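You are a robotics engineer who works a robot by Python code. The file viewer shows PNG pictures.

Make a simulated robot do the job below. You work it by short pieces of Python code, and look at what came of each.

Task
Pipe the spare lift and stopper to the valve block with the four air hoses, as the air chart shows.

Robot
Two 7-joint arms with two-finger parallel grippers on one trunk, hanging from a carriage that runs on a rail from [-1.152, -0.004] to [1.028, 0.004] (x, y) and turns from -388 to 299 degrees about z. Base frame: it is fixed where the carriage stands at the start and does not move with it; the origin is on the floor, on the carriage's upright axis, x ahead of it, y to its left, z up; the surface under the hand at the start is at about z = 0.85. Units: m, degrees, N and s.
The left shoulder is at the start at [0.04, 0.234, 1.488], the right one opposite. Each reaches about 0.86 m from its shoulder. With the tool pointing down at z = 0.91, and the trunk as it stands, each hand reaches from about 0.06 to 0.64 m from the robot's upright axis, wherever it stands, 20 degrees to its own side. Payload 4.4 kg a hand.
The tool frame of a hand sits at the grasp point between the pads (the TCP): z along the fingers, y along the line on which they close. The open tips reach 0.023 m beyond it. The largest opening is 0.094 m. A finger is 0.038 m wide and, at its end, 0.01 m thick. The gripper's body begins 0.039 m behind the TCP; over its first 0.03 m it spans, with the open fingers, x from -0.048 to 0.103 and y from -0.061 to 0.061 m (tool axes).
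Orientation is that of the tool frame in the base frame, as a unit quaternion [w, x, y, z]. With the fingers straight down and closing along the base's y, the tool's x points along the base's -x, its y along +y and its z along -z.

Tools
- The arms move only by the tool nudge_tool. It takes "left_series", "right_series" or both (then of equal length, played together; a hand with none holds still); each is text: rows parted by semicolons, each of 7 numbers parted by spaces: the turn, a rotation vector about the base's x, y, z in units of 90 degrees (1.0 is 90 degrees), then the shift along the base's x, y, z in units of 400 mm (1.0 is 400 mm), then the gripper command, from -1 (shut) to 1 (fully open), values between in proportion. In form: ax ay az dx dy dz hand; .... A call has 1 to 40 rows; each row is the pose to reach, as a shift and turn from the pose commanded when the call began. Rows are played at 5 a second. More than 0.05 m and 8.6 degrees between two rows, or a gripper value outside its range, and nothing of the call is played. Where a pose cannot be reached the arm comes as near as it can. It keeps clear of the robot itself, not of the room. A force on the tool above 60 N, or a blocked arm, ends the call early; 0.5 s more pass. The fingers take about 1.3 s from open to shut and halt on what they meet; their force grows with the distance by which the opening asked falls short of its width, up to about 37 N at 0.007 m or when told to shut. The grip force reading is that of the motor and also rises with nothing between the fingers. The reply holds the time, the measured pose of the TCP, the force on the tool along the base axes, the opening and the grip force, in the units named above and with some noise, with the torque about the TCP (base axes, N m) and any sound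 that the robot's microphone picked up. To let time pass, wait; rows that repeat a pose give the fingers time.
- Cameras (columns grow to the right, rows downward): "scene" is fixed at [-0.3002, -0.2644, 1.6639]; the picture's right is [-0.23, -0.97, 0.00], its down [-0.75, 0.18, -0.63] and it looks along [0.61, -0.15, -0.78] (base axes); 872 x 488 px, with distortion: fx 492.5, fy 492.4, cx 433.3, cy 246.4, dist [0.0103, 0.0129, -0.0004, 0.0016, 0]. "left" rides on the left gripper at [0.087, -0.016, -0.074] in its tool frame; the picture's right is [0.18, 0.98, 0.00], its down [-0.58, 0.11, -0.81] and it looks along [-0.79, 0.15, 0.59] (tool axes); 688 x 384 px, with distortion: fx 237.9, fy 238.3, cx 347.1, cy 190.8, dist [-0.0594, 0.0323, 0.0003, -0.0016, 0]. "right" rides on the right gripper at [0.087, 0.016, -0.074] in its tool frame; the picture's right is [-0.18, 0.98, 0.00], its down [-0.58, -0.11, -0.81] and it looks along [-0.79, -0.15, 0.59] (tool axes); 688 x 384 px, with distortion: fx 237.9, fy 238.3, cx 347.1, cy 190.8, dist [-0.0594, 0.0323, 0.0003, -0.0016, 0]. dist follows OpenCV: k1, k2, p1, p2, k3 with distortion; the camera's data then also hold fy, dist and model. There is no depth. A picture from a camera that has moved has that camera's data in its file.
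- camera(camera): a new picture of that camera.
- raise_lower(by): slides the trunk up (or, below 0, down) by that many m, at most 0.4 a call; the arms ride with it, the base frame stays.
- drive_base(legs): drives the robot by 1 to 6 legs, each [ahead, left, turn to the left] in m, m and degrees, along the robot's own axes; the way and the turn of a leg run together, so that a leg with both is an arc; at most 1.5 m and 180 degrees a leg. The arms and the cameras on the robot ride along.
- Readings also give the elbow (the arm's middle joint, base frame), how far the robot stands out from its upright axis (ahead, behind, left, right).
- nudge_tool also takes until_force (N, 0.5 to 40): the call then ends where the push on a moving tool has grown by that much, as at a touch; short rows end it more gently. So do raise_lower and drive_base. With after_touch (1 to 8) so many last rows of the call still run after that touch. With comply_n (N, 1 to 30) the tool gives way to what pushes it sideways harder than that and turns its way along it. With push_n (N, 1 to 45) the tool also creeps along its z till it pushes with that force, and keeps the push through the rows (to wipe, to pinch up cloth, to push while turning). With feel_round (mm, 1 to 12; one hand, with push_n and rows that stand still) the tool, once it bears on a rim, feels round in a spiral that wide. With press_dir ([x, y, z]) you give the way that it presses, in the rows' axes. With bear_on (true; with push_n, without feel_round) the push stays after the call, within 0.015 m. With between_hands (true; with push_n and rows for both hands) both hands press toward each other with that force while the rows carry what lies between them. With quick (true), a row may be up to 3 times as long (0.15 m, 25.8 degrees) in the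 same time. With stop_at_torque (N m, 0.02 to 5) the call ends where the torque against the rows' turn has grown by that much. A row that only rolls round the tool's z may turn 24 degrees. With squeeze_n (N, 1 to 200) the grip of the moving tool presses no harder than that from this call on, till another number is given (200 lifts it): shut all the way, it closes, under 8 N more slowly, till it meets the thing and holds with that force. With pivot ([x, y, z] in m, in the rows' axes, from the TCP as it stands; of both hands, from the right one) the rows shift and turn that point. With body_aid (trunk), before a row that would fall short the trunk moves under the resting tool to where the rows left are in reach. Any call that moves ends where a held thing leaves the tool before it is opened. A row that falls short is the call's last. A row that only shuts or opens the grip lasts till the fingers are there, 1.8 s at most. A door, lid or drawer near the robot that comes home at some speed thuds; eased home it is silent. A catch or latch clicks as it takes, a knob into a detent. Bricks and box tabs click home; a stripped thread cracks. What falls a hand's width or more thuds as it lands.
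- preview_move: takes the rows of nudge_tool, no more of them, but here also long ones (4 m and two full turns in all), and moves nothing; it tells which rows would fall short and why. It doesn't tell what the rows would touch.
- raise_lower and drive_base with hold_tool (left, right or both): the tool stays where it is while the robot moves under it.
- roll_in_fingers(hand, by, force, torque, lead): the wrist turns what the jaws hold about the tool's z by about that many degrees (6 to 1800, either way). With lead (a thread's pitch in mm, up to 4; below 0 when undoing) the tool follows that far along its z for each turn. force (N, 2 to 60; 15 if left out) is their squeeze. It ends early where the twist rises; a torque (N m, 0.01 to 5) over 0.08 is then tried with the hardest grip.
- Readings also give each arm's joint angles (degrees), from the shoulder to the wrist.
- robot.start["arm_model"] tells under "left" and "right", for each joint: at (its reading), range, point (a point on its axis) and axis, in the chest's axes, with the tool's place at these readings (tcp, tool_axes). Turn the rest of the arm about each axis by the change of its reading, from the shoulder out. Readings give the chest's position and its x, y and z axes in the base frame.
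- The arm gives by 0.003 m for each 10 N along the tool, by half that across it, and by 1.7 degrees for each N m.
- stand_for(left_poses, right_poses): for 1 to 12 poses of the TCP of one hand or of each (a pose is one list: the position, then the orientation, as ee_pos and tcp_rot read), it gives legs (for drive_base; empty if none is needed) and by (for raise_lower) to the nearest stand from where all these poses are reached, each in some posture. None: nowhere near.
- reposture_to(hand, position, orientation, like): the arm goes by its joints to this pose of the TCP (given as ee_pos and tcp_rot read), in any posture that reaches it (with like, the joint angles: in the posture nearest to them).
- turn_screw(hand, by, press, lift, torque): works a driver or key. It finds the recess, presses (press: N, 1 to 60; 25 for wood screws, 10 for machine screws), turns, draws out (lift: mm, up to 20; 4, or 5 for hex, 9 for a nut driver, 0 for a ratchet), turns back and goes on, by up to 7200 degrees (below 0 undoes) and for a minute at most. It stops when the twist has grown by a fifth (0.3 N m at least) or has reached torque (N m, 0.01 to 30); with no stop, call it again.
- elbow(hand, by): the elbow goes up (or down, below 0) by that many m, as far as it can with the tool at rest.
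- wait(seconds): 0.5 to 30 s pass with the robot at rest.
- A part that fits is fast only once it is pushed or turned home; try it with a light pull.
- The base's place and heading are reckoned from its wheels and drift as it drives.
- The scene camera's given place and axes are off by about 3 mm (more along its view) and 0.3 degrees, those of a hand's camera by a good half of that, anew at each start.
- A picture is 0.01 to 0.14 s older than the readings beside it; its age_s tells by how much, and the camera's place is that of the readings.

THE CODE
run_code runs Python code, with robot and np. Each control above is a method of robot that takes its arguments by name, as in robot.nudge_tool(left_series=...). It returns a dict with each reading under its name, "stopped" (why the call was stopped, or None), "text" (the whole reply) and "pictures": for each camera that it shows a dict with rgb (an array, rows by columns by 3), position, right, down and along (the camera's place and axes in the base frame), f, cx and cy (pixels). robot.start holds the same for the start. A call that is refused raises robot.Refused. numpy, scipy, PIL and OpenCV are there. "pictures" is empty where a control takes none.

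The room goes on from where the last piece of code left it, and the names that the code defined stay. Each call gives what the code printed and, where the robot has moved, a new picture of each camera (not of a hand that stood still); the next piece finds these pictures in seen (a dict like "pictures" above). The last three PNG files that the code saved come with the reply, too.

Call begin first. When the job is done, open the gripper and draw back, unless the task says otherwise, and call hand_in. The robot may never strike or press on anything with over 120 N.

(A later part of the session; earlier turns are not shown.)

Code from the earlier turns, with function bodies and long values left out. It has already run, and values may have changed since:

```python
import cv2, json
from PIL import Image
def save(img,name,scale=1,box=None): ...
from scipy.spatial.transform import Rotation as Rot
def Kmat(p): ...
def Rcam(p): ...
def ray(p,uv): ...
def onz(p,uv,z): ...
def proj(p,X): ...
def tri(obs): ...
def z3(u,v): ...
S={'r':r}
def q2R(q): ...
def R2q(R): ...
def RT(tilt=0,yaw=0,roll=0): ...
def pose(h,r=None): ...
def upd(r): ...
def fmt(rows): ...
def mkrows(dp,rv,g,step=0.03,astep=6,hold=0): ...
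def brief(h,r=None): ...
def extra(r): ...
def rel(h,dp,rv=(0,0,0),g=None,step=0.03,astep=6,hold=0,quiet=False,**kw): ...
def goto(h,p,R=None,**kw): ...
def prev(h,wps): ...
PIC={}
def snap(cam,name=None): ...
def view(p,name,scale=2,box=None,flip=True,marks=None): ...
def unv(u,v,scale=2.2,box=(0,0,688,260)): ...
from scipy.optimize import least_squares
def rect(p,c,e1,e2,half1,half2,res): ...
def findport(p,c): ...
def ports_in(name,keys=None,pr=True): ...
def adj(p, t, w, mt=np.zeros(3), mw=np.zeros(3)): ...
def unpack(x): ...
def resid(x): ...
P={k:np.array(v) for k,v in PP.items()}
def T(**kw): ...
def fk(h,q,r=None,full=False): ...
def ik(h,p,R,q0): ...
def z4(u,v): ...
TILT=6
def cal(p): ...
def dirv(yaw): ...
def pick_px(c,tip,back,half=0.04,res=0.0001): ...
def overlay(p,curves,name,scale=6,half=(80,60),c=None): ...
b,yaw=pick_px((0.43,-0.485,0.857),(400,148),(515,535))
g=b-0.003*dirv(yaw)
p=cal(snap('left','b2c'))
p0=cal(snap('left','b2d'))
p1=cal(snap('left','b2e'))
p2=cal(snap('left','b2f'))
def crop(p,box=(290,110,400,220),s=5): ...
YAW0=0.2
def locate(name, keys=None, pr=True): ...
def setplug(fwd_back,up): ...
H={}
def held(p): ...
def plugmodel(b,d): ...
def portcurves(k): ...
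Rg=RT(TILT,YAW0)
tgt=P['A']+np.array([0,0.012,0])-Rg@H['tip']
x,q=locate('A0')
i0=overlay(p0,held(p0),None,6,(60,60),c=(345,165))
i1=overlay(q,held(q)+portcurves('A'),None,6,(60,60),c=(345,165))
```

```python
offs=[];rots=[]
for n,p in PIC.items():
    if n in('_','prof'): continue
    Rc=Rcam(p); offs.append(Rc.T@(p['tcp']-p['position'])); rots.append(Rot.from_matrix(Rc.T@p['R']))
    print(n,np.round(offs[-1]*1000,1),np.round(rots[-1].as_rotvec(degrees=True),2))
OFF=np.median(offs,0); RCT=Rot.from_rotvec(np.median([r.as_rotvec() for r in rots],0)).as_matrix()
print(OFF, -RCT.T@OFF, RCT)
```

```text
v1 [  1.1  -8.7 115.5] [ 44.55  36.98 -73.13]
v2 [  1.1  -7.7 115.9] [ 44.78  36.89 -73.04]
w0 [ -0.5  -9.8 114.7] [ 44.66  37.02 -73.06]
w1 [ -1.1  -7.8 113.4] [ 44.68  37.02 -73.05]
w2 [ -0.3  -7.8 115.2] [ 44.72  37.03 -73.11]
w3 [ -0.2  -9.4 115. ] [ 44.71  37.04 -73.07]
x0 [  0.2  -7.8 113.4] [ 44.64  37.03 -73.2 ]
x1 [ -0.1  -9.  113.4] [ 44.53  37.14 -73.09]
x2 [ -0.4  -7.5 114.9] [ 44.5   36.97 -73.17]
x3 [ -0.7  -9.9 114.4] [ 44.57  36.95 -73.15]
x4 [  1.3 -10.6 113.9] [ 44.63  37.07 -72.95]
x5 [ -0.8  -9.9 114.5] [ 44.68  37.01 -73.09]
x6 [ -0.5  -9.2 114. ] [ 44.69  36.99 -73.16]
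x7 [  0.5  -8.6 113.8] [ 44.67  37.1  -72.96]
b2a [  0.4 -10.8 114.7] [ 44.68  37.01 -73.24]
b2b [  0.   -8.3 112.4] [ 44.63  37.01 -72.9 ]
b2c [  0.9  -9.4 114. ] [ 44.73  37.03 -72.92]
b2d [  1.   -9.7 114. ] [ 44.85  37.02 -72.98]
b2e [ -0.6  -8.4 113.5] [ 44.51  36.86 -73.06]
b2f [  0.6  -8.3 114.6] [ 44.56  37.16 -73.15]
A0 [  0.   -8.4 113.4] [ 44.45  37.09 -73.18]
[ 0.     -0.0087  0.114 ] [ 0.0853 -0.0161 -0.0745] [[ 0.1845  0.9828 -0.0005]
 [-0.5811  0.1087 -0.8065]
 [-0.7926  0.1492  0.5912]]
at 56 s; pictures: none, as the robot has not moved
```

```python
def fixpic(p):
    Rc=Rcam(p); p['tcp']=np.array(p['position'])+Rc@OFF; p['R']=Rc@RCT; return p
for n in PIC:
    if n not in('prof','_'): fixpic(PIC[n])
def snap(cam,name=None):
    r=robot.camera(camera=cam); p=dict(r['pictures'][cam])
    if cam=='left': fixpic(p)
    if name: PIC[name]=p
    return p
def cscore(f,col):
    r,g,b=f[...,0],f[...,1],f[...,2]; s=r+g+b+30
    if col=='blue': return (b-g)/s,0.09
    if col=='red': return (r-g)/s,0.15
    if col=='yellow': return (r-b)/s,0.14
    if col=='black': return -g/255.,-0.27
def sleeve_pts(p,b,d,col,L=0.0165,r=0.007,band=3.5):
    hull=sil(p,b,d,L,r); x0,y0=np.maximum(np.floor(hull.min(0)-8).astype(int),0); x1,y1=np.ceil(hull.max(0)+8).astype(int)
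    f=p['rgb'][y0:y1,x0:x1].astype(np.float32); sc_,th=cscore(f,col); k=6
    up=cv2.resize(sc_,None,fx=k,fy=k,interpolation=cv2.INTER_CUBIC)
    cs,_=cv2.findContours((up>th).astype(np.uint8),cv2.RETR_EXTERNAL,cv2.CHAIN_APPROX_NONE)
    c=max(cs,key=cv2.contourArea)[::4,0].astype(float); c=(c+0.5)/k-0.5+[x0,y0]
    return c[np.abs(sdist(hull,c))<band]
def sil(p,b,d,L,r):
    u=np.cross(d,[0,0,1.]);u/=np.linalg.norm(u);v=np.cross(u,d); a=np.linspace(0,2*np.pi,48,endpoint=False); ring=r*(np.outer(np.cos(a),u)+np.outer(np.sin(a),v))
    uv=proj(p,np.concatenate([b+ring,b+L*d+ring]))
    from scipy.spatial import ConvexHull
    return uv[ConvexHull(uv).vertices]
def sdist(hull,pts):
    e=np.roll(hull,-1,0)-hull; n=np.stack([e[:,1],-e[:,0]],1); n/=np.linalg.norm(n,axis=1,keepdims=True)
    return ((pts[:,None]-hull[None])*n[None]).sum(2).max(1)
L={}
for n in ['v1','w0','w1','w3','x2','x7','b2a','b2b','b2c','b2d']:
    print(n,end=' '); x,L[n]=locate(n)
b0=np.array([0.4185,-0.4715,0.857]); 
def d3(yaw,pitch): return dirv(yaw)*np.cos(np.radians(pitch))+np.array([0,0,np.sin(np.radians(pitch))])
x=np.array([*b0,16.3,0,0.0165,0.007]); vs=['v1','w0','w1','w3','x2','x7','b2a','b2b','b2c','b2d']
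for it in range(2):
    C={n:sleeve_pts(L[n],x[:3],d3(x[3],x[4]),'blue',x[5],x[6],3.5-it*1.5) for n in vs}
    f=lambda x: np.concatenate([sdist(sil(L[n],x[:3],d3(x[3],x[4]),x[5],x[6]),C[n]) for n in vs])
    s=least_squares(f,x,x_scale=[.001,.001,.001,1,1,.001,.001],loss='cauchy',f_scale=0.3); x=s.x; print(x,np.median(np.abs(s.fun)))
ims=[overlay(L[n],plugmodel(x[:3],d3(x[3],x[4])),None,5,(36,36)) for n in vs[:4]+vs[6:]]
Image.fromarray(np.vstack([np.hstack(ims[:4]),np.hstack(ims[4:])])).save('a.png')
q=L['b2d']; print('back in level tool frame',RT(TILT,0)@q['R'].T@(x[:3]-q['tcp']))
```

```text
v1 locate ['LU', 'LD', 'A', 'B', 'C', 'D', 'SU', 'SD'] t mm [ 1.6  -0.16  0.4 ] w [-0.   -0.02 -0.06] sd [0.15 0.13 0.13] maxres px 0.12
w0 locate ['LU', 'A', 'B'] t mm [-0.03 -0.37 -0.88] w [ 0.   -0.   -0.03] sd [0.24 0.38 0.25] maxres px 0.05
w1 locate ['LU', 'A', 'D', 'SU'] t mm [0.47 0.2  0.28] w [-0.   -0.01 -0.04] sd [0.17 0.19 0.17] maxres px 0.05
w3 locate ['LU', 'LD', 'A', 'B', 'C', 'D'] t mm [-0.38  0.11  0.05] w [-0.    0.02  0.07] sd [0.17 0.54 0.34] maxres px 0.08
x2 locate ['LU', 'LD', 'B', 'C', 'D'] t mm [ 0.65 -0.38  0.5 ] w [-0.    0.01 -0.03] sd [0.28 0.18 0.17] maxres px 0.07
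x7 locate ['LD', 'A', 'D'] t mm [0.05 0.2  0.76] w [-0.   -0.    0.03] sd [0.2  0.55 0.34] maxres px 0.02
b2a locate ['LU', 'LD', 'C', 'D'] t mm [ 0.29 -0.15 -1.93] w [0.   0.02 0.01] sd [0.3  0.13 0.13] maxres px 0.04
b2b locate ['C', 'D'] t mm [-0.65  0.99  1.45] w [-0.   -0.   -0.02] sd [0.34 0.71 0.27] maxres px 0.04
b2c locate ['C', 'D'] t mm [0.36 0.14 0.2 ] w [-0.   -0.   -0.01] sd [0.33 0.68 0.21] maxres px 0.04
b2d locate ['C', 'D'] t mm [ 0.35  0.74 -1.13] w [0.   0.01 0.01] sd [0.34 0.69 0.21] maxres px 0.05
[ 0.4183 -0.4718  0.8567 16.7536 -0.5319  0.0169  0.0073] 0.25482438801348906
[ 0.4183 -0.4718  0.8567 16.7646 -0.4943  0.0168  0.0074] 0.2368232473829881
Traceback (most recent call last):
  File "code21", line 43, in <module>
    Image.fromarray(np.vstack([np.hstack(ims[:4]),np.hstack(ims[4:])])).save('a.png')
                               ~~~~~~~~~^^^^^^^^^
ValueError: all the input array dimensions except for the concatenation axis must match exactly, but along dimension 0, the array at index 0 has size 360 and the array at index 2 has size 355
at 56 s; pictures: none, as the robot has not moved
```

```python
def overlay(p,curves,name,scale=6,half=(80,60),c=None):
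    uvs=[proj(p,cv) for cv in curves]; c=np.mean(np.concatenate(uvs),0) if c is None else c
    c=np.round(c).astype(int); box=(c[0]-half[0],c[1]-half[1],c[0]+half[0],c[1]+half[1])
    im=Image.fromarray(p['rgb'].astype(np.uint8)).crop(box); im=np.array(im.resize((im.width*scale,im.height*scale),Image.BICUBIC))
    for uv in uvs:
        pts=((uv+0.5-np.array(box[:2]))*scale-0.5); cv2.polylines(im,[np.round(pts*16).astype(np.int32)],False,(255,0,255),1,cv2.LINE_AA,4)
    im=im[::-1,::-1]
    if name: Image.fromarray(im).save(name)
    return im
xp=x.copy()
ims=[overlay(L[n],plugmodel(xp[:3],d3(xp[3],xp[4])),None,5,(36,36)) for n in vs[:4]+vs[6:]]
Image.fromarray(np.vstack([np.hstack(ims[:4]),np.hstack(ims[4:])])).save('a.png')
q=L['b2d']; bb=RT(TILT,0)@q['R'].T@(xp[:3]-q['tcp']); print('back in level tool frame',bb, 'dir',RT(TILT,0)@q['R'].T@d3(xp[3],xp[4]))
setplug(-bb[1],bb[2])
x,q=locate('A0')
print('tip-port',(q['tcp']+q['R']@H['tip']-P['A'])*1000)
i0=overlay(L['b2d'],held(L['b2d']),None,6,(60,60),c=(345,165)); i1=overlay(q,held(q)+portcurves('A'),None,6,(60,60),c=(345,165))
Image.fromarray(np.hstack([i0,i1])).save('b.png')
```

```text
back in level tool frame [-0.001  -0.0046 -0.0188] dir [ 0.0091 -0.9999 -0.0143]
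locate ['LU', 'LD', 'B', 'C', 'D'] t mm [-0.39 -0.02  0.1 ] w [ 0.   -0.01  0.06] sd [0.14 0.1  0.09] maxres px 0.04
tip-port [ 0.2374 11.6079  1.335 ]
at 56 s; pictures: a.png, b.png
```

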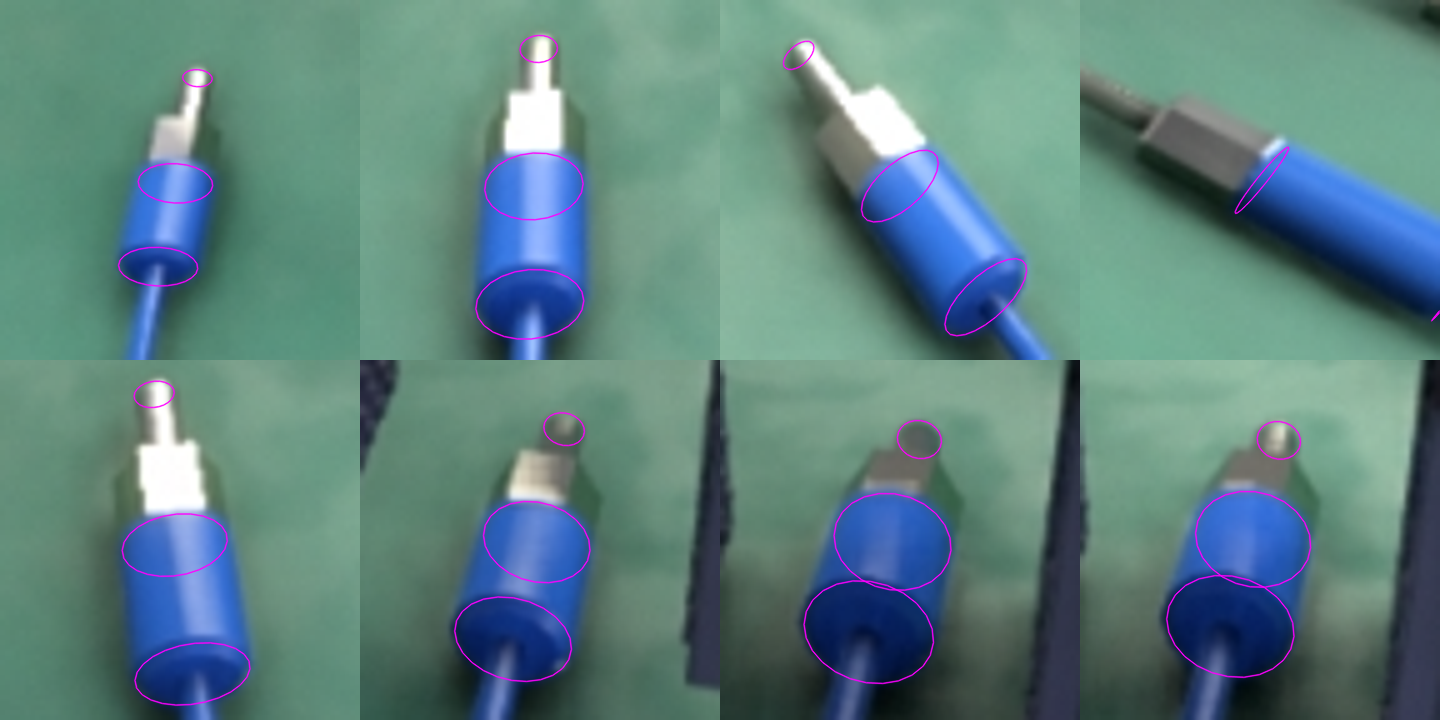

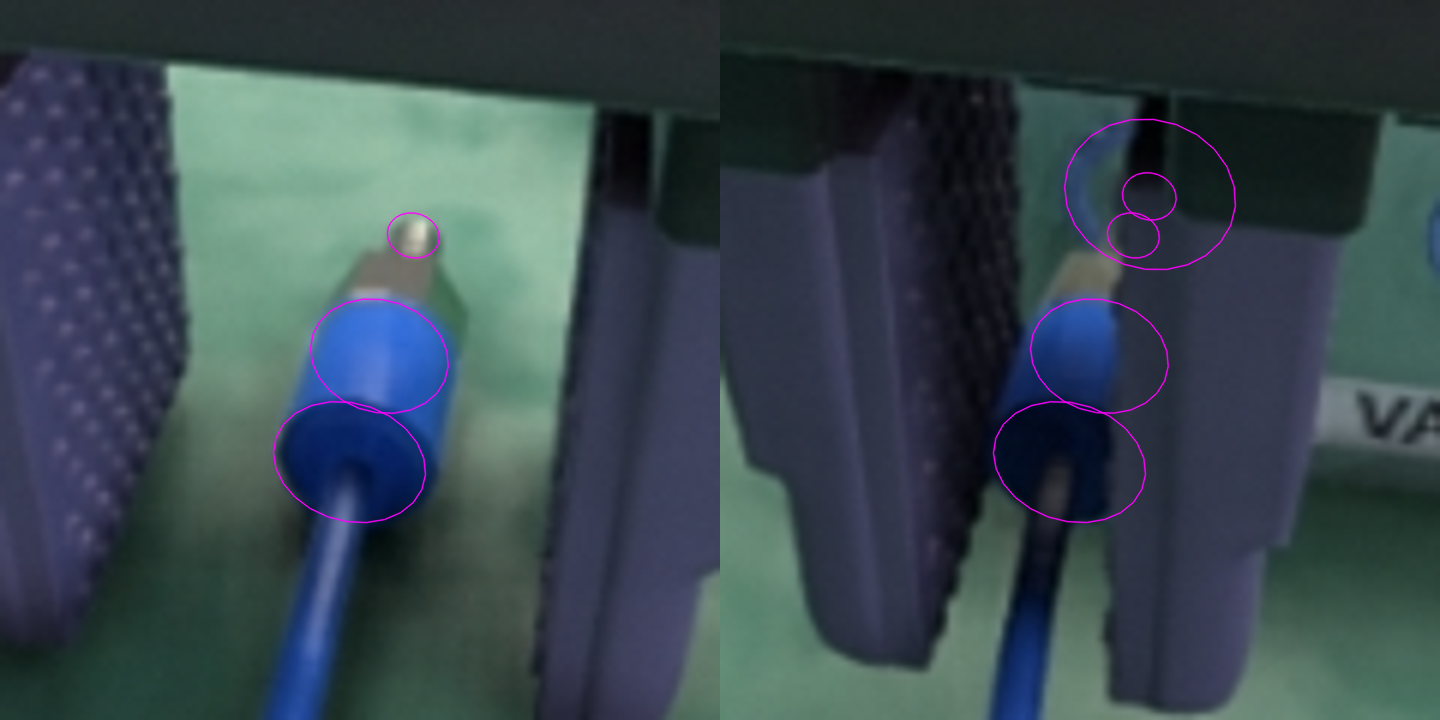

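```python
AX=dirv(YAW0)
def err(k,name='_m',pr=True):
    snap('left',name); x,q=locate(name,pr=pr)
    e=q['tcp']+q['R']@H['tip']-P[k]; gap=-e@AX; lat=e+gap*AX
    ang=Rot.from_matrix(q['R']@RT(TILT,YAW0).T).as_rotvec()
    print(k,'gap %.2f lat x %.2f z %.2f'%(gap*1000,lat[0]*1000,lat[2]*1000),'ang',np.round(np.degrees(ang),2))
    return gap,lat,ang,q
def align(k,gapw,n=3,tol=0.00025):
    for i in range(n):
        gap,lat,ang,q=err(k)
        if np.linalg.norm(lat)<tol and abs(gap-gapw)<0.001 and np.degrees(np.linalg.norm(ang))<0.5: return q
        rv=-ang if np.degrees(np.linalg.norm(ang))>0.35 else np.zeros(3)
        dp=-lat+(gap-gapw)*AX-np.cross(rv,q['R']@H['tip'])
        rel('left',dp,rv,step=0.004,hold=2,quiet=True,**({'until_force':5} if gapw<0.004 else {}))
    return err(k)[3]
q=align('A',0.003)
brief('left')
for i in range(4):
    r=rel('left',AX*0.003,step=0.001,until_force=6,hold=2); err('A',pr=False)
    if r['stopped']: break
```

```text
locate ['LU', 'LD', 'B', 'C', 'D'] t mm [-0.39 -0.02  0.1 ] w [ 0.   -0.01  0.06] sd [0.14 0.1  0.09] maxres px 0.04
A gap 11.61 lat x 0.28 z 1.33 ang [ 0.01 -0.08  0.29]
locate ['LU', 'LD', 'B', 'C', 'D'] t mm [-0.35 -0.36  0.21] w [-0.    0.01 -0.02] sd [0.12 0.09 0.08] maxres px 0.08
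A gap 3.06 lat x 0.37 z 0.03 ang [ 0.06 -0.09  0.3 ]
locate ['LU', 'LD', 'B', 'C', 'D'] t mm [-1.03 -0.14 -0.63] w [ 0.   -0.01  0.  ] sd [0.13 0.1  0.08] maxres px 0.11
A gap 2.47 lat x -0.85 z 0.05 ang [-0.01 -0.09  0.26]
locate ['LU', 'LD', 'B', 'C', 'D'] t mm [-0.53 -0.79 -0.22] w [-0.    0.04 -0.02] sd [0.13 0.1  0.08] maxres px 0.11
A gap 3.25 lat x 0.40 z -0.10 ang [ 0.15 -0.11  0.28]
left t 59.0 p [ 0.4057 -0.5414  0.9093] tilt/roll/yaw [ 6.1 -0.2  0.6] F [0.9, 0.6, 0.1] T [0.02, 0.01, -0.04] w 0.0134 gf 36.8 stop None
left t 60.4 p [ 0.4057 -0.5434  0.91  ] tilt/roll/yaw [ 6.1 -0.2  0.6] F [0.3, 0.7, -0.6] T [-0.02, 0.0, -0.05] w 0.0134 gf 37.1 stop None
    left joints allow a turn about the tool's z of: [230.0, -140.0]
A gap 0.01 lat x 0.71 z -0.18 ang [ 0.06 -0.08  0.28]
left t 61.9 p [ 0.4058 -0.5464  0.9096] tilt/roll/yaw [ 6.2 -0.1  0.6] F [-0.6, 0.9, 1.4] T [-0.03, -0.01, 0.01] w 0.0134 gf 36.8 stop None
    left joints allow a turn about the tool's z of: [220.0, -140.0]
A gap -2.85 lat x -0.30 z 0.15 ang [ 0.01 -0.05  0.25]
left t 63.3 p [ 0.4051 -0.5481  0.9089] tilt/roll/yaw [ 5.9 -0.2  0.5] F [-0.5, 3.8, 1.8] T [-0.02, 0.03, 0.0] w 0.0134 gf 36.9 stop None
    left joints allow a turn about the tool's z of: [220.0, -140.0]
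A gap -4.44 lat x -0.32 z 0.11 ang [-0.04 -0.05  0.19]
left t 65.2 p [ 0.4058 -0.552   0.9091] tilt/roll/yaw [ 6.1 -0.2  0.6] F [-0.3, 2.9, 1.2] T [-0.03, 0.01, -0.03] w 0.0134 gf 36.6 stop None
    left joints allow a turn about the tool's z of: [220.0, -140.0]
A gap -7.37 lat x -0.30 z 0.11 ang [ 0.   -0.03  0.21]
at 65 s; pictures: scene, left
```

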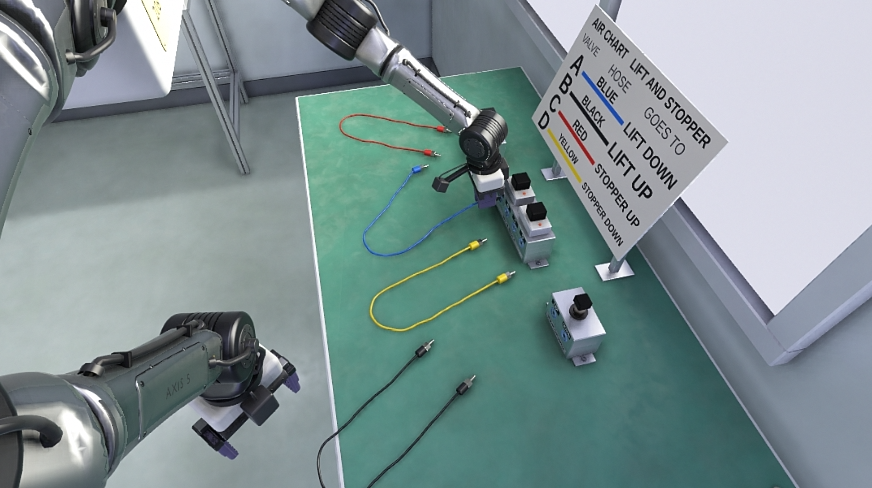

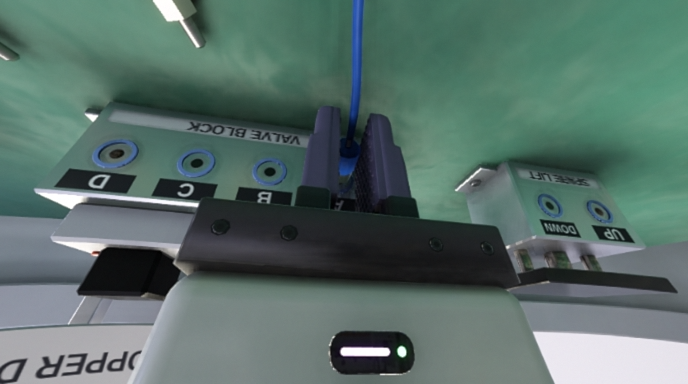

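```python
for i in range(7):
    r=rel('left',AX*0.002,step=0.001,until_force=15,hold=2); gap,lat,ang,q=err('A',pr=False)
    if r['left_wrist_force'][1]>24 or 'click' in r['text'] or gap<-0.018: break
```

```text
left t 66.2 p [ 0.4052 -0.5525  0.9102] tilt/roll/yaw [ 6.1 -0.2  0.6] F [-1.4, 5.5, 3.0] T [-0.06, 0.02, 0.0] w 0.0134 gf 36.8 stop None
    left joints allow a turn about the tool's z of: [220.0, -140.0]
A gap -8.21 lat x -0.32 z 0.12 ang [ 0.02 -0.05  0.24]
left t 67.2 p [ 0.4065 -0.5538  0.9101] tilt/roll/yaw [ 5.9 -0.2  0.6] F [0.0, 8.4, 5.5] T [-0.07, -0.03, 0.05] w 0.0134 gf 36.5 stop None
    left joints allow a turn about the tool's z of: [220.0, -140.0]
A gap -9.14 lat x -0.33 z 0.11 ang [ 0.07 -0.11  0.29]
left t 68.2 p [ 0.4057 -0.5547  0.9095] tilt/roll/yaw [ 5.9 -0.2  0.5] F [0.5, 12.0, 6.1] T [-0.05, 0.02, 0.0] w 0.0134 gf 37.0 stop None
    left joints allow a turn about the tool's z of: [220.0, -140.0]
A gap -10.02 lat x -0.31 z 0.07 ang [ 0.12 -0.08  0.19]
left t 69.2 p [ 0.4062 -0.5575  0.9097] tilt/roll/yaw [ 6.  -0.3  0.5] F [0.3, 9.0, 5.1] T [-0.07, -0.03, 0.01] w 0.0134 gf 37.4 stop None
    left joints allow a turn about the tool's z of: [220.0, -140.0]
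A gap -12.41 lat x -0.29 z 0.03 ang [ 0.1  -0.13  0.21]
left t 70.2 p [ 0.4064 -0.5579  0.9086] tilt/roll/yaw [ 6.  -0.3  0.5] F [0.0, 9.2, 5.4] T [-0.07, 0.0, -0.02] w 0.0134 gf 36.9 stop None
    left joints allow a turn about the tool's z of: [220.0, -140.0] | heard: snap
A gap -14.31 lat x -0.31 z 0.02 ang [ 0.12 -0.13  0.21]
left t 71.2 p [ 0.4063 -0.558   0.9085] tilt/roll/yaw [ 5.7 -0.3  0.4] F [1.4, 18.3, 11.5] T [-0.03, -0.08, 0.0] w 0.0133 gf 37.2 stop None
    left joints allow a turn about the tool's z of: [220.0, -140.0]
A gap -14.36 lat x -0.30 z -0.23 ang [ 0.27 -0.26  0.23]
left t 72.2 p [ 0.4062 -0.5581  0.9084] tilt/roll/yaw [ 5.4 -0.4  0.7] F [3.1, 24.7, 14.3] T [-0.08, -0.11, 0.11] w 0.0133 gf 37.1 stop None
    left joints allow a turn about the tool's z of: [210.0, -140.0]
A gap -14.38 lat x -0.26 z -0.52 ang [ 0.56 -0.34  0.35]
at 72 s; pictures: scene, left
```

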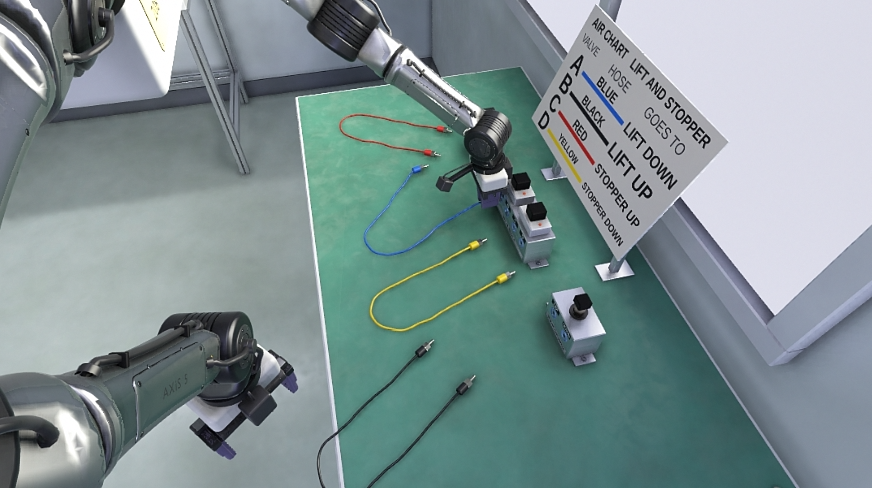

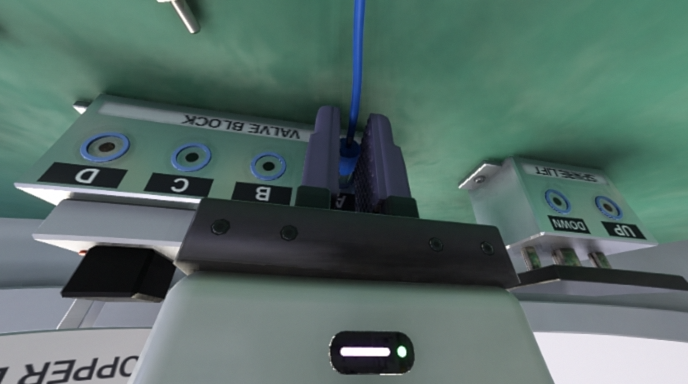

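```python
rel('left',-AX*0.005,step=0.001,hold=3); err('A',pr=False)
for i in range(4):
    r=rel('left',-AX*0.001,step=0.001,hold=3); err('A',pr=False)
    if r['left_wrist_force'][1]<-4.5: break
```

```text
left t 73.9 p [ 0.4064 -0.558   0.9082] tilt/roll/yaw [ 5.7 -0.1  0.4] F [0.2, 8.9, 3.7] T [0.01, -0.01, -0.02] w 0.0133 gf 37.0 stop None
    left joints allow a turn about the tool's z of: [220.0, -140.0]
A gap -14.34 lat x -0.27 z -0.40 ang [ 0.15 -0.14  0.16]
left t 74.8 p [ 0.4064 -0.5579  0.9082] tilt/roll/yaw [ 5.8 -0.1  0.4] F [0.2, 5.5, 3.5] T [0.05, 0.0, -0.01] w 0.0133 gf 37.4 stop None
    left joints allow a turn about the tool's z of: [220.0, -140.0]
A gap -14.34 lat x -0.27 z -0.39 ang [ 0.08 -0.11  0.15]
left t 75.7 p [ 0.4065 -0.5579  0.9082] tilt/roll/yaw [ 5.9 -0.1  0.3] F [-0.5, 2.8, 1.7] T [0.07, 0.01, -0.04] w 0.0133 gf 36.7 stop None
    left joints allow a turn about the tool's z of: [220.0, -140.0]
A gap -14.33 lat x -0.29 z -0.41 ang [ 0.15 -0.07  0.13]
left t 76.6 p [ 0.4066 -0.5579  0.9082] tilt/roll/yaw [6.  0.  0.2] F [-1.6, 0.5, 0.1] T [0.07, 0.03, -0.08] w 0.0133 gf 37.2 stop None
    left joints allow a turn about the tool's z of: [220.0, -140.0]
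A gap -14.29 lat x -0.27 z -0.41 ang [ 0.16  0.05 -0.04]
left t 77.5 p [ 0.4066 -0.5578  0.9082] tilt/roll/yaw [6.  0.  0.3] F [-1.7, -2.4, -1.2] T [0.05, 0.05, -0.05] w 0.0133 gf 36.8 stop None
    left joints allow a turn about the tool's z of: [220.0, -140.0]
A gap -14.29 lat x -0.26 z -0.39 ang [0.13 0.03 0.  ]
at 78 s; pictures: scene, right
```

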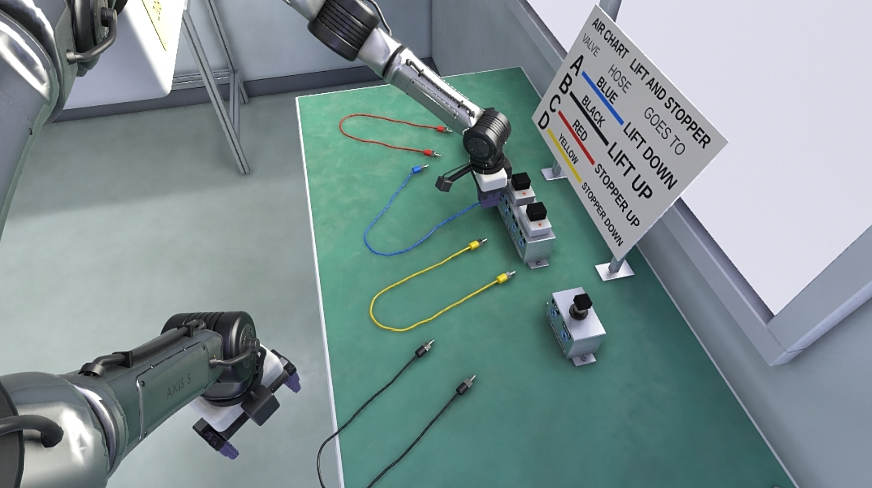

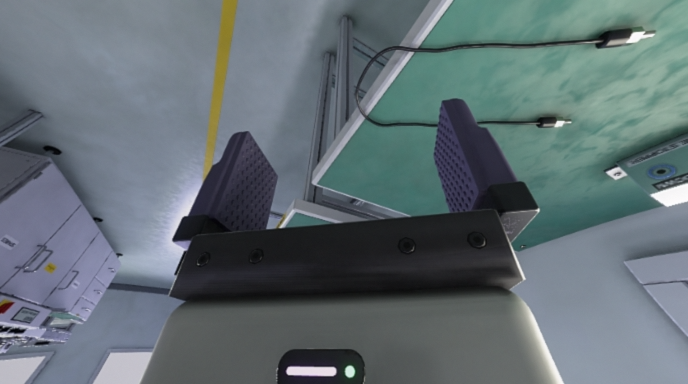

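```python
r=rel('left',-AX*0.0012,step=0.001,hold=3); gap,*_=err('A',pr=False)
rel('left',AX*0.002,step=0.001,hold=2)
if gap<-0.0138:
    rel('left',(0,0,0),g=-0.35,hold=1)
    rel('left',-AX*0.012+np.array([0,0,0.012]),step=0.005,until_force=6)
    rel('left',-AX*0.02+np.array([0,0,0.03]),step=0.015)
    goto('left',(0.515,-0.50,0.95),RT(TILT,20),g=-0.2,hold=2)
    snap('left','b1a'); x,q=locate('b1a')
    im,X=rect(q,(0.51,-0.49,0.8567),(-1,0,0),(0,1,0),0.06,0.06,0.00015); Image.fromarray(im).save('a.png')
```

```text
left t 78.6 p [ 0.4066 -0.5578  0.9082] tilt/roll/yaw [6.  0.  0.2] F [-1.6, -4.9, -3.6] T [0.05, 0.04, -0.06] w 0.0133 gf 37.3 stop None
    left joints allow a turn about the tool's z of: [220.0, -140.0]
A gap -14.26 lat x -0.26 z -0.35 ang [ 0.07  0.08 -0.03]
left t 79.5 p [ 0.4065 -0.5578  0.9082] tilt/roll/yaw [ 6.  -0.1  0.3] F [-1.4, -0.7, 0.7] T [0.03, 0.05, -0.04] w 0.0133 gf 36.9 stop None
    left joints allow a turn about the tool's z of: [220.0, -140.0]
left t 80.7 p [ 0.4077 -0.5586  0.9098] tilt/roll/yaw [ 6.  -0.1  0.3] F [-0.3, -0.2, 0.2] T [-0.04, -0.01, -0.01] w 0.0304 gf 0.1 stop None
    left joints allow a turn about the tool's z of: [220.0, -140.0]
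left t 81.9 p [ 0.4059 -0.5451  0.9205] tilt/roll/yaw [ 6.  -0.1  0.3] F [0.8, -0.7, 0.1] T [-0.02, -0.02, 0.02] w 0.0304 gf 0.1 stop None
    left joints allow a turn about the tool's z of: [230.0, -140.0]
left t 83.0 p [ 0.4067 -0.5256  0.9508] tilt/roll/yaw [ 6.1 -0.1  0.3] F [0.2, -0.4, -0.2] T [0.05, 0.03, 0.03] w 0.0304 gf 0.1 stop None
    left joints allow a turn about the tool's z of: [240.0, -140.0]
left t 84.7 p [ 0.5147 -0.5003  0.95  ] tilt/roll/yaw [ 5.7  0.2 20. ] F [-0.5, -0.5, -0.8] T [0.01, 0.02, 0.0] w 0.0373 gf 0.1 stop None
    left joints allow a turn about the tool's z of: [270.0, -140.0]
locate ['LD', 'B'] t mm [ 1.2   1.11 -0.39] w [ 0.   -0.01 -0.09] sd [0.29 0.18 0.16] maxres px 0.04
at 85 s; pictures: scene, left, a.png
```

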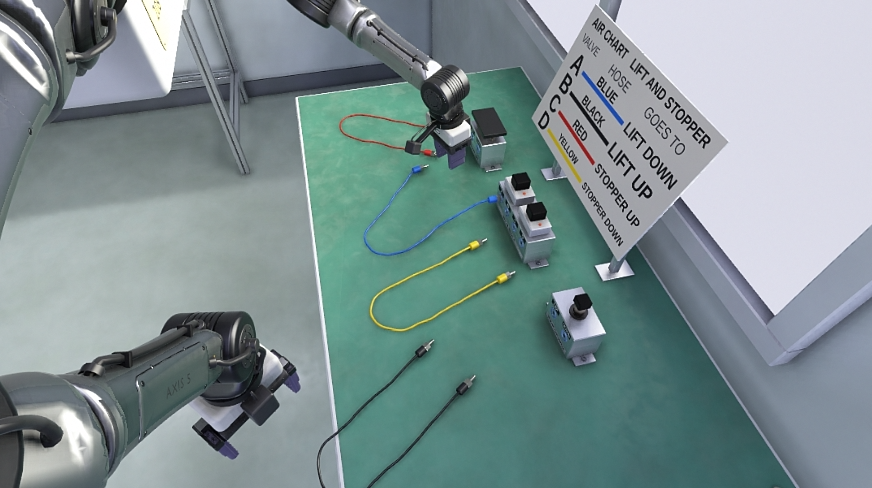

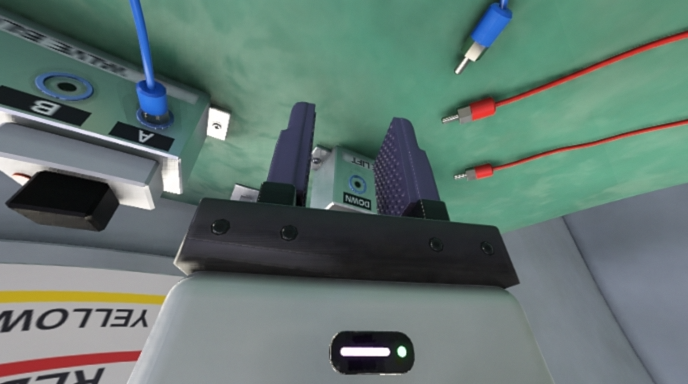

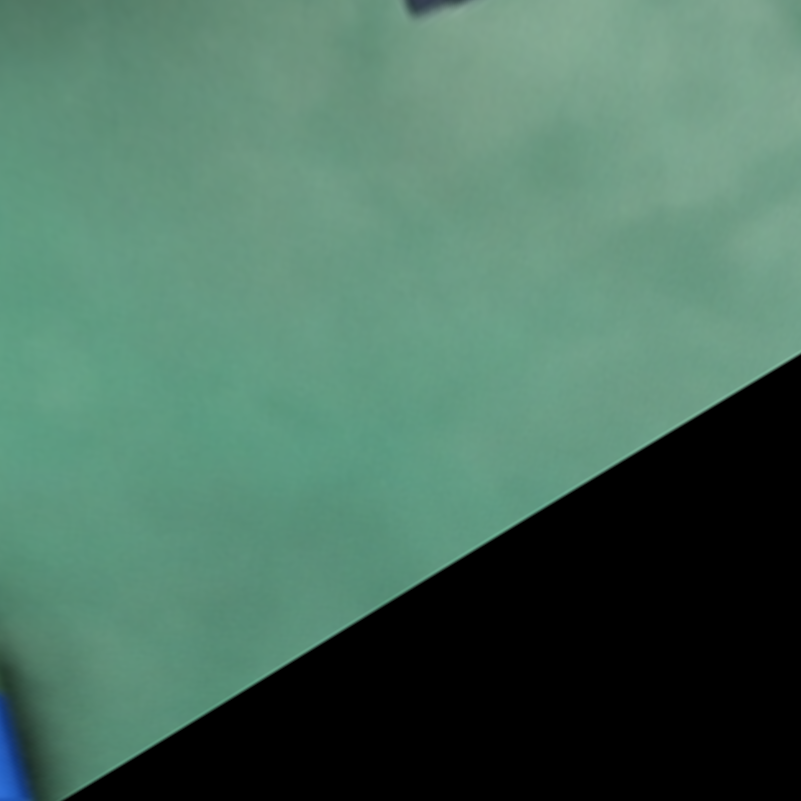

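```python
ZP=0.8567
def plug_from(q,uvback,uvtip):
    b=onz(q,uvback,ZP);t=onz(q,uvtip,ZP);d=t-b; yaw=np.degrees(np.arctan2(d[0],-d[1])); print('back',b,'yaw %.1f len %.4f'%(yaw,np.linalg.norm(d))); return b,yaw
def fitplug(q,b,yaw,col,pr=True):
    x=np.array([b[0],b[1],yaw]); 
    for band in(5,3,2):
        c=sleeve_pts(q,np.array([x[0],x[1],ZP]),dirv(x[2]),col,0.0168,0.0074,band)
        f=lambda x: sdist(sil(q,np.array([x[0],x[1],ZP]),dirv(x[2]),0.0168,0.0074),c)
        s=least_squares(f,x,x_scale=[.001,.001,1],loss='cauchy',f_scale=0.4); x=s.x
    if pr: print('fit',x,'medres %.2f n %d'%(np.median(np.abs(s.fun)),len(c)))
    return np.array([x[0],x[1],ZP]),x[2]
b,yaw=plug_from(q,(502,11),(458,71))
g=b-0.0045*dirv(yaw)
goto('left',(g[0],g[1],0.915),RT(TILT,yaw),g=-0.2,hold=2)
snap('left','b1b'); x,q=locate('b1b')
b,yaw=fitplug(q,b,yaw,'blue')
overlay(q,plugmodel(b,dirv(yaw)),'a.png');
```

```text
back [ 0.5742 -0.4282  0.8567] yaw 14.6 len 0.0390
left t 86.0 p [ 0.5725 -0.4239  0.9157] tilt/roll/yaw [ 6.1  0.2 14.6] F [-0.1, -0.5, 1.0] T [0.04, -0.03, 0.01] w 0.0373 gf 0.0 stop None
    left joints allow a turn about the tool's z of: [280.0, -160.0]
no ports
fit [ 0.574  -0.4273 15.0054] medres 0.21 n 133
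at 86 s; pictures: scene, left, a.png
```

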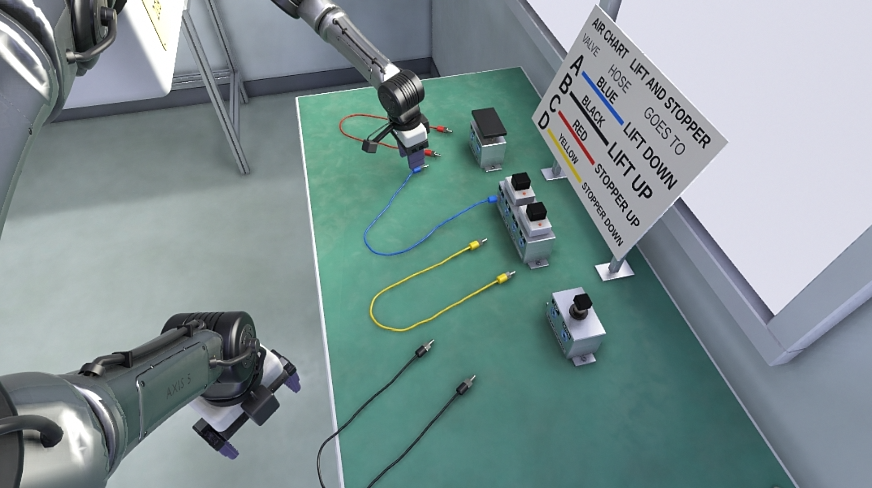

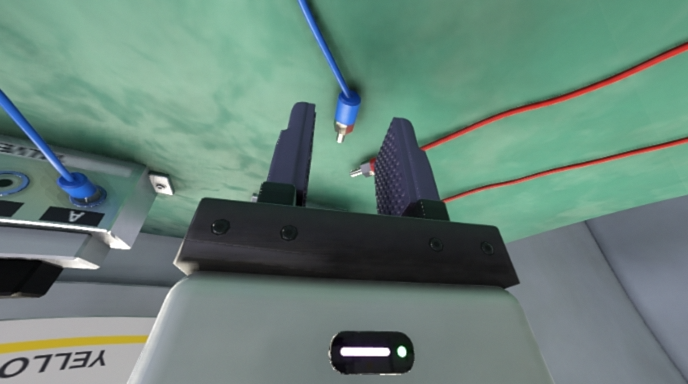

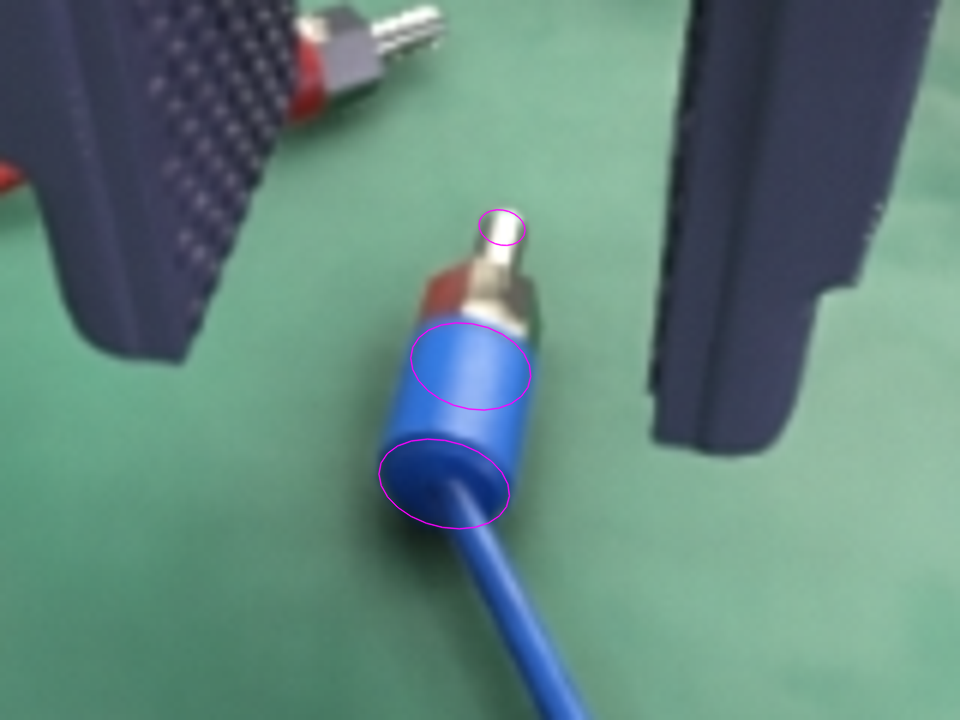

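```python
def toolpic(p,up=-0.0188):
    # picture placed so that the tool is level at yaw 0 and the plug's axis lies at z=ZP
    p=cal(p); D=RT(TILT,0)@p['R'].T; c=np.array([0,0,ZP-up]); q=dict(p)
    q['position']=c+D@(p['position']-p['tcp']); q['right'],q['down'],q['along']=(D@Rcam(p)).T; q['tcp']=c; q['R']=RT(TILT,0); return q
def pick(b,yaw,col,tag,gopen=-0.2,close=True):
    g=b-0.0045*dirv(yaw)
    goto('left',(g[0],g[1],0.893),RT(TILT,yaw),g=gopen,hold=1,step=0.015,quiet=True)
    q=cal(snap('left',tag+'1')); b,yaw=fitplug(q,b,yaw,col); g=b-0.0045*dirv(yaw)
    rel('left',np.array([g[0],g[1],0.880])-q['tcp'],Rot.from_matrix(RT(TILT,yaw)@q['R'].T).as_rotvec(),step=0.004,until_force=4,quiet=True)
    if S['r']['stopped']: brief('left'); return False
    r=rel('left',(0,0,-0.010),step=0.001,until_force=2.5)
    if not r['stopped'] or abs(r['left_ee_pos'][2]-0.8747)>0.0025: print('odd touch'); return False
    rel('left',(0,0,0.0005),hold=1,quiet=True)
    q0=toolpic(snap('left',tag+'2')); bt,yt=fitplug(q0,np.array([0,-0.0045,ZP]),0,col)
    if abs(bt[0])>0.002 or abs(bt[1]+0.0045)>0.0013 or abs(yt)>4:
        Rz=Rot.from_euler('z',yaw,degrees=True).as_matrix()
        rel('left',Rz@np.array([bt[0],bt[1]+0.0045,0]),(0,0,np.radians(yt)),hold=1,step=0.002,quiet=True)
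        q0=toolpic(snap('left',tag+'2')); bt,yt=fitplug(q0,np.array([0,-0.0045,ZP]),0,col)
    setplug(-bt[1],-0.0188)
    i0=overlay(q0,held(q0),None,6,(45,55),c=(345,160))
    if not close: Image.fromarray(i0).save('a.png'); return True
    rel('left',(0,0,0),g=-1,hold=2)
    q1=toolpic(snap('left',tag+'3'))
    rel('left',(0,0,0.037),step=0.01,hold=1)
    q2=toolpic(snap('left',tag+'4'))
    Image.fromarray(np.hstack([i0]+[overlay(q,held(q),None,6,(45,55),c=(345,160)) for q in(q1,q2)])).save('a.png')
    return True
pick(b,yaw,'blue','b1')
```

```text
fit [ 0.5737 -0.4285 15.1945] medres 0.22 n 142
left t 89.7 p [ 0.5739 -0.4247  0.8748] tilt/roll/yaw [ 6.   0.1 15. ] F [-0.5, -0.1, 0.5] T [-0.04, 0.03, 0.01] w 0.0373 gf 0.0 stop stopped in row 6 (left hand): the force on the tool changed by as much as was asked; the commanded pose now lies on the row's line, as far along as the tool got
    left joints allow a turn about the tool's z of: [280.0, -150.0] | stopped in row 6 (left hand): the force on the tool changed by as much as was asked; the commanded pose now lies on the row's line, as far along as the tool got
fit [-0.0001 -0.0041  1.2897] medres 0.37 n 150
left t 91.5 p [ 0.5739 -0.4247  0.8748] tilt/roll/yaw [ 5.9  0.1 15. ] F [-0.3, 0.6, -0.1] T [-0.01, 0.02, -0.01] w 0.0134 gf 37.2 stop None
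    left joints allow a turn about the tool's z of: [280.0, -150.0]
left t 92.7 p [ 0.5743 -0.4246  0.9117] tilt/roll/yaw [ 6.   0.1 15. ] F [-0.6, 1.0, 0.0] T [0.03, -0.04, 0.02] w 0.0134 gf 37.1 stop None
    left joints allow a turn about the tool's z of: [280.0, -150.0]
at 93 s; pictures: scene, left, a.png
```

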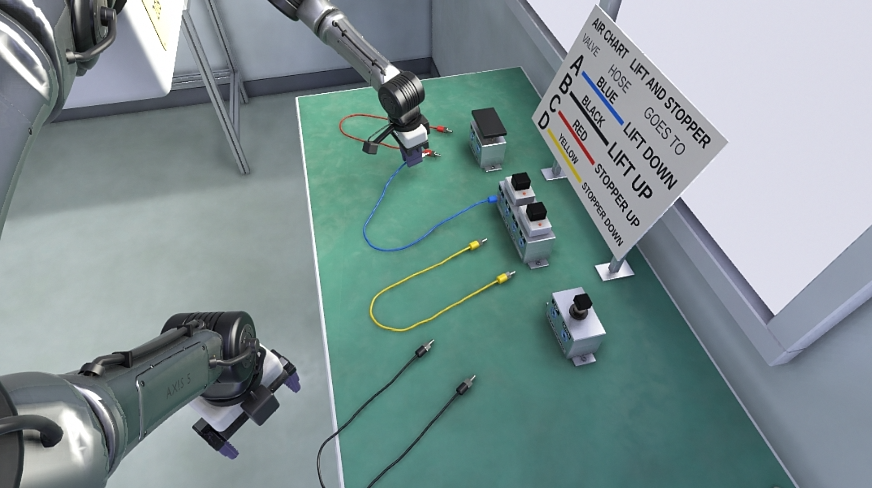

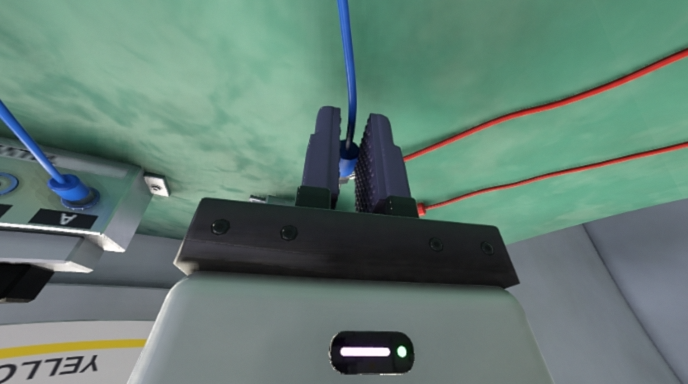

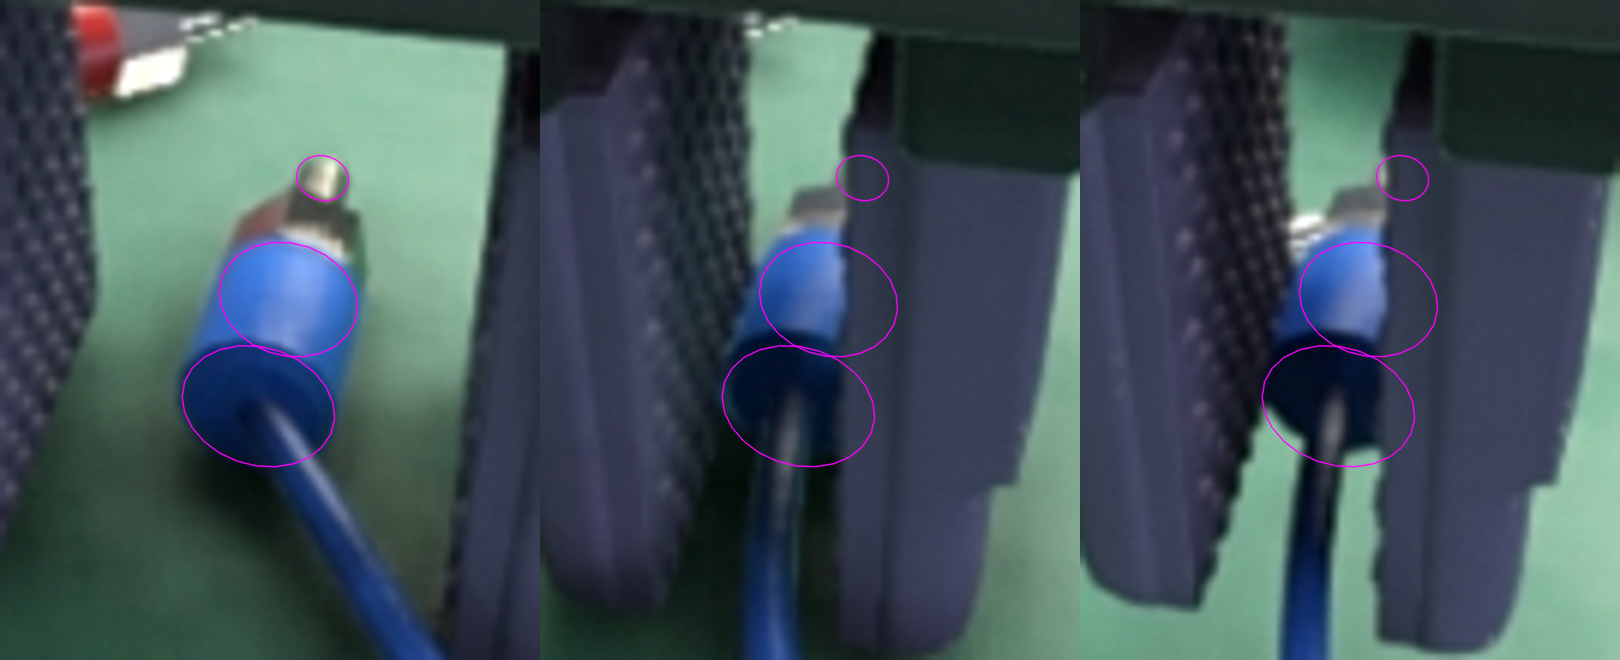

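```python
setplug(0.0057,-0.0188)
def approach(k,gap0=0.012):
    Rg=RT(TILT,YAW0); tgt=P[k]-AX*gap0-Rg@H['tip']
    goto('left',tgt-AX*0.02+np.array([0,0,0.003]),Rg,step=0.02,quiet=True)
    goto('left',tgt,Rg,step=0.01,hold=2)
def align(k,gapw,n=3,tol=0.00045):
    for i in range(n):
        gap,lat,ang,q=err(k,pr=(i==0))
        if np.linalg.norm(lat)<tol and abs(gap-gapw)<0.001 and np.degrees(np.linalg.norm(ang))<0.5: return q
        rv=-ang if np.degrees(np.linalg.norm(ang))>0.35 else np.zeros(3)
        dp=-lat*(1 if i==0 else 0.7)+(gap-gapw)*AX-np.cross(rv,q['R']@H['tip'])
        rel('left',dp,rv,step=0.004,hold=2,quiet=True,**({'until_force':5} if gapw<0.004 else {}))
    return err(k,pr=False)[3]
def F(r=None): return np.array((r or S['r'])['left_wrist_force'])
def line(r):
    ex=[l for l in r['text'].split('\n') if l.startswith('heard')]
    print('   F',r['left_wrist_force'],'w',r['left_gripper_width'],'stop' if r['stopped'] else '',ex,end=' ')
def feed(k):
    for i in range(5):
        r=rel('left',AX*0.0025,step=0.001,until_force=6,hold=2,quiet=True); line(r); gap,lat,ang,q=err(k,pr=False)
        if r['stopped'] or gap<-0.006 or F()[1]>6: break
    return gap
approach('LD'); q=align('LD',0.003)
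overlay(q,held(q)+portcurves('LD'),'a.png',6,(60,60),c=(345,165))
feed('LD')
```

```text
left t 95.4 p [ 0.5774 -0.5306  0.9103] tilt/roll/yaw [6.1 0.3 0.5] F [-0.2, 0.3, 1.3] T [0.0, 0.0, -0.02] w 0.0134 gf 37.4 stop None
    left joints allow a turn about the tool's z of: [230.0, -170.0]
no ports
LD gap 12.11 lat x 1.62 z 1.33 ang [-0.13  0.26  0.13]
no ports
LD gap 2.58 lat x -1.65 z -1.16 ang [-0.02  0.28  0.09]
no ports
LD gap 3.30 lat x -0.72 z -0.10 ang [-0.15  0.46  0.13]
no ports
LD gap 2.84 lat x 1.30 z -0.82 ang [-0.18 -0.2   0.15]
   F [-0.2, -0.2, 0.9] w 0.0134  [] no ports
LD gap 1.53 lat x 1.92 z 2.05 ang [-0.2  -0.27  0.2 ]
   F [-0.5, 0.5, 0.2] w 0.0134  [] no ports
LD gap -0.75 lat x 0.59 z -0.49 ang [-0.16 -0.14  0.06]
   F [-1.6, 1.3, 0.4] w 0.0134  [] no ports
LD gap -3.08 lat x -0.60 z -0.05 ang [ 0.05 -0.01 -0.1 ]
   F [-1.9, 4.4, 2.1] w 0.0134  [] no ports
LD gap -3.85 lat x 0.18 z -0.60 ang [ 0.07  0.02 -0.09]
   F [-2.6, 5.2, 1.5] w 0.0134  [] no ports
LD gap -7.25 lat x -0.75 z -1.18 ang [ 0.15 -0.04 -0.18]
at 104 s; pictures: scene, left, a.png
```

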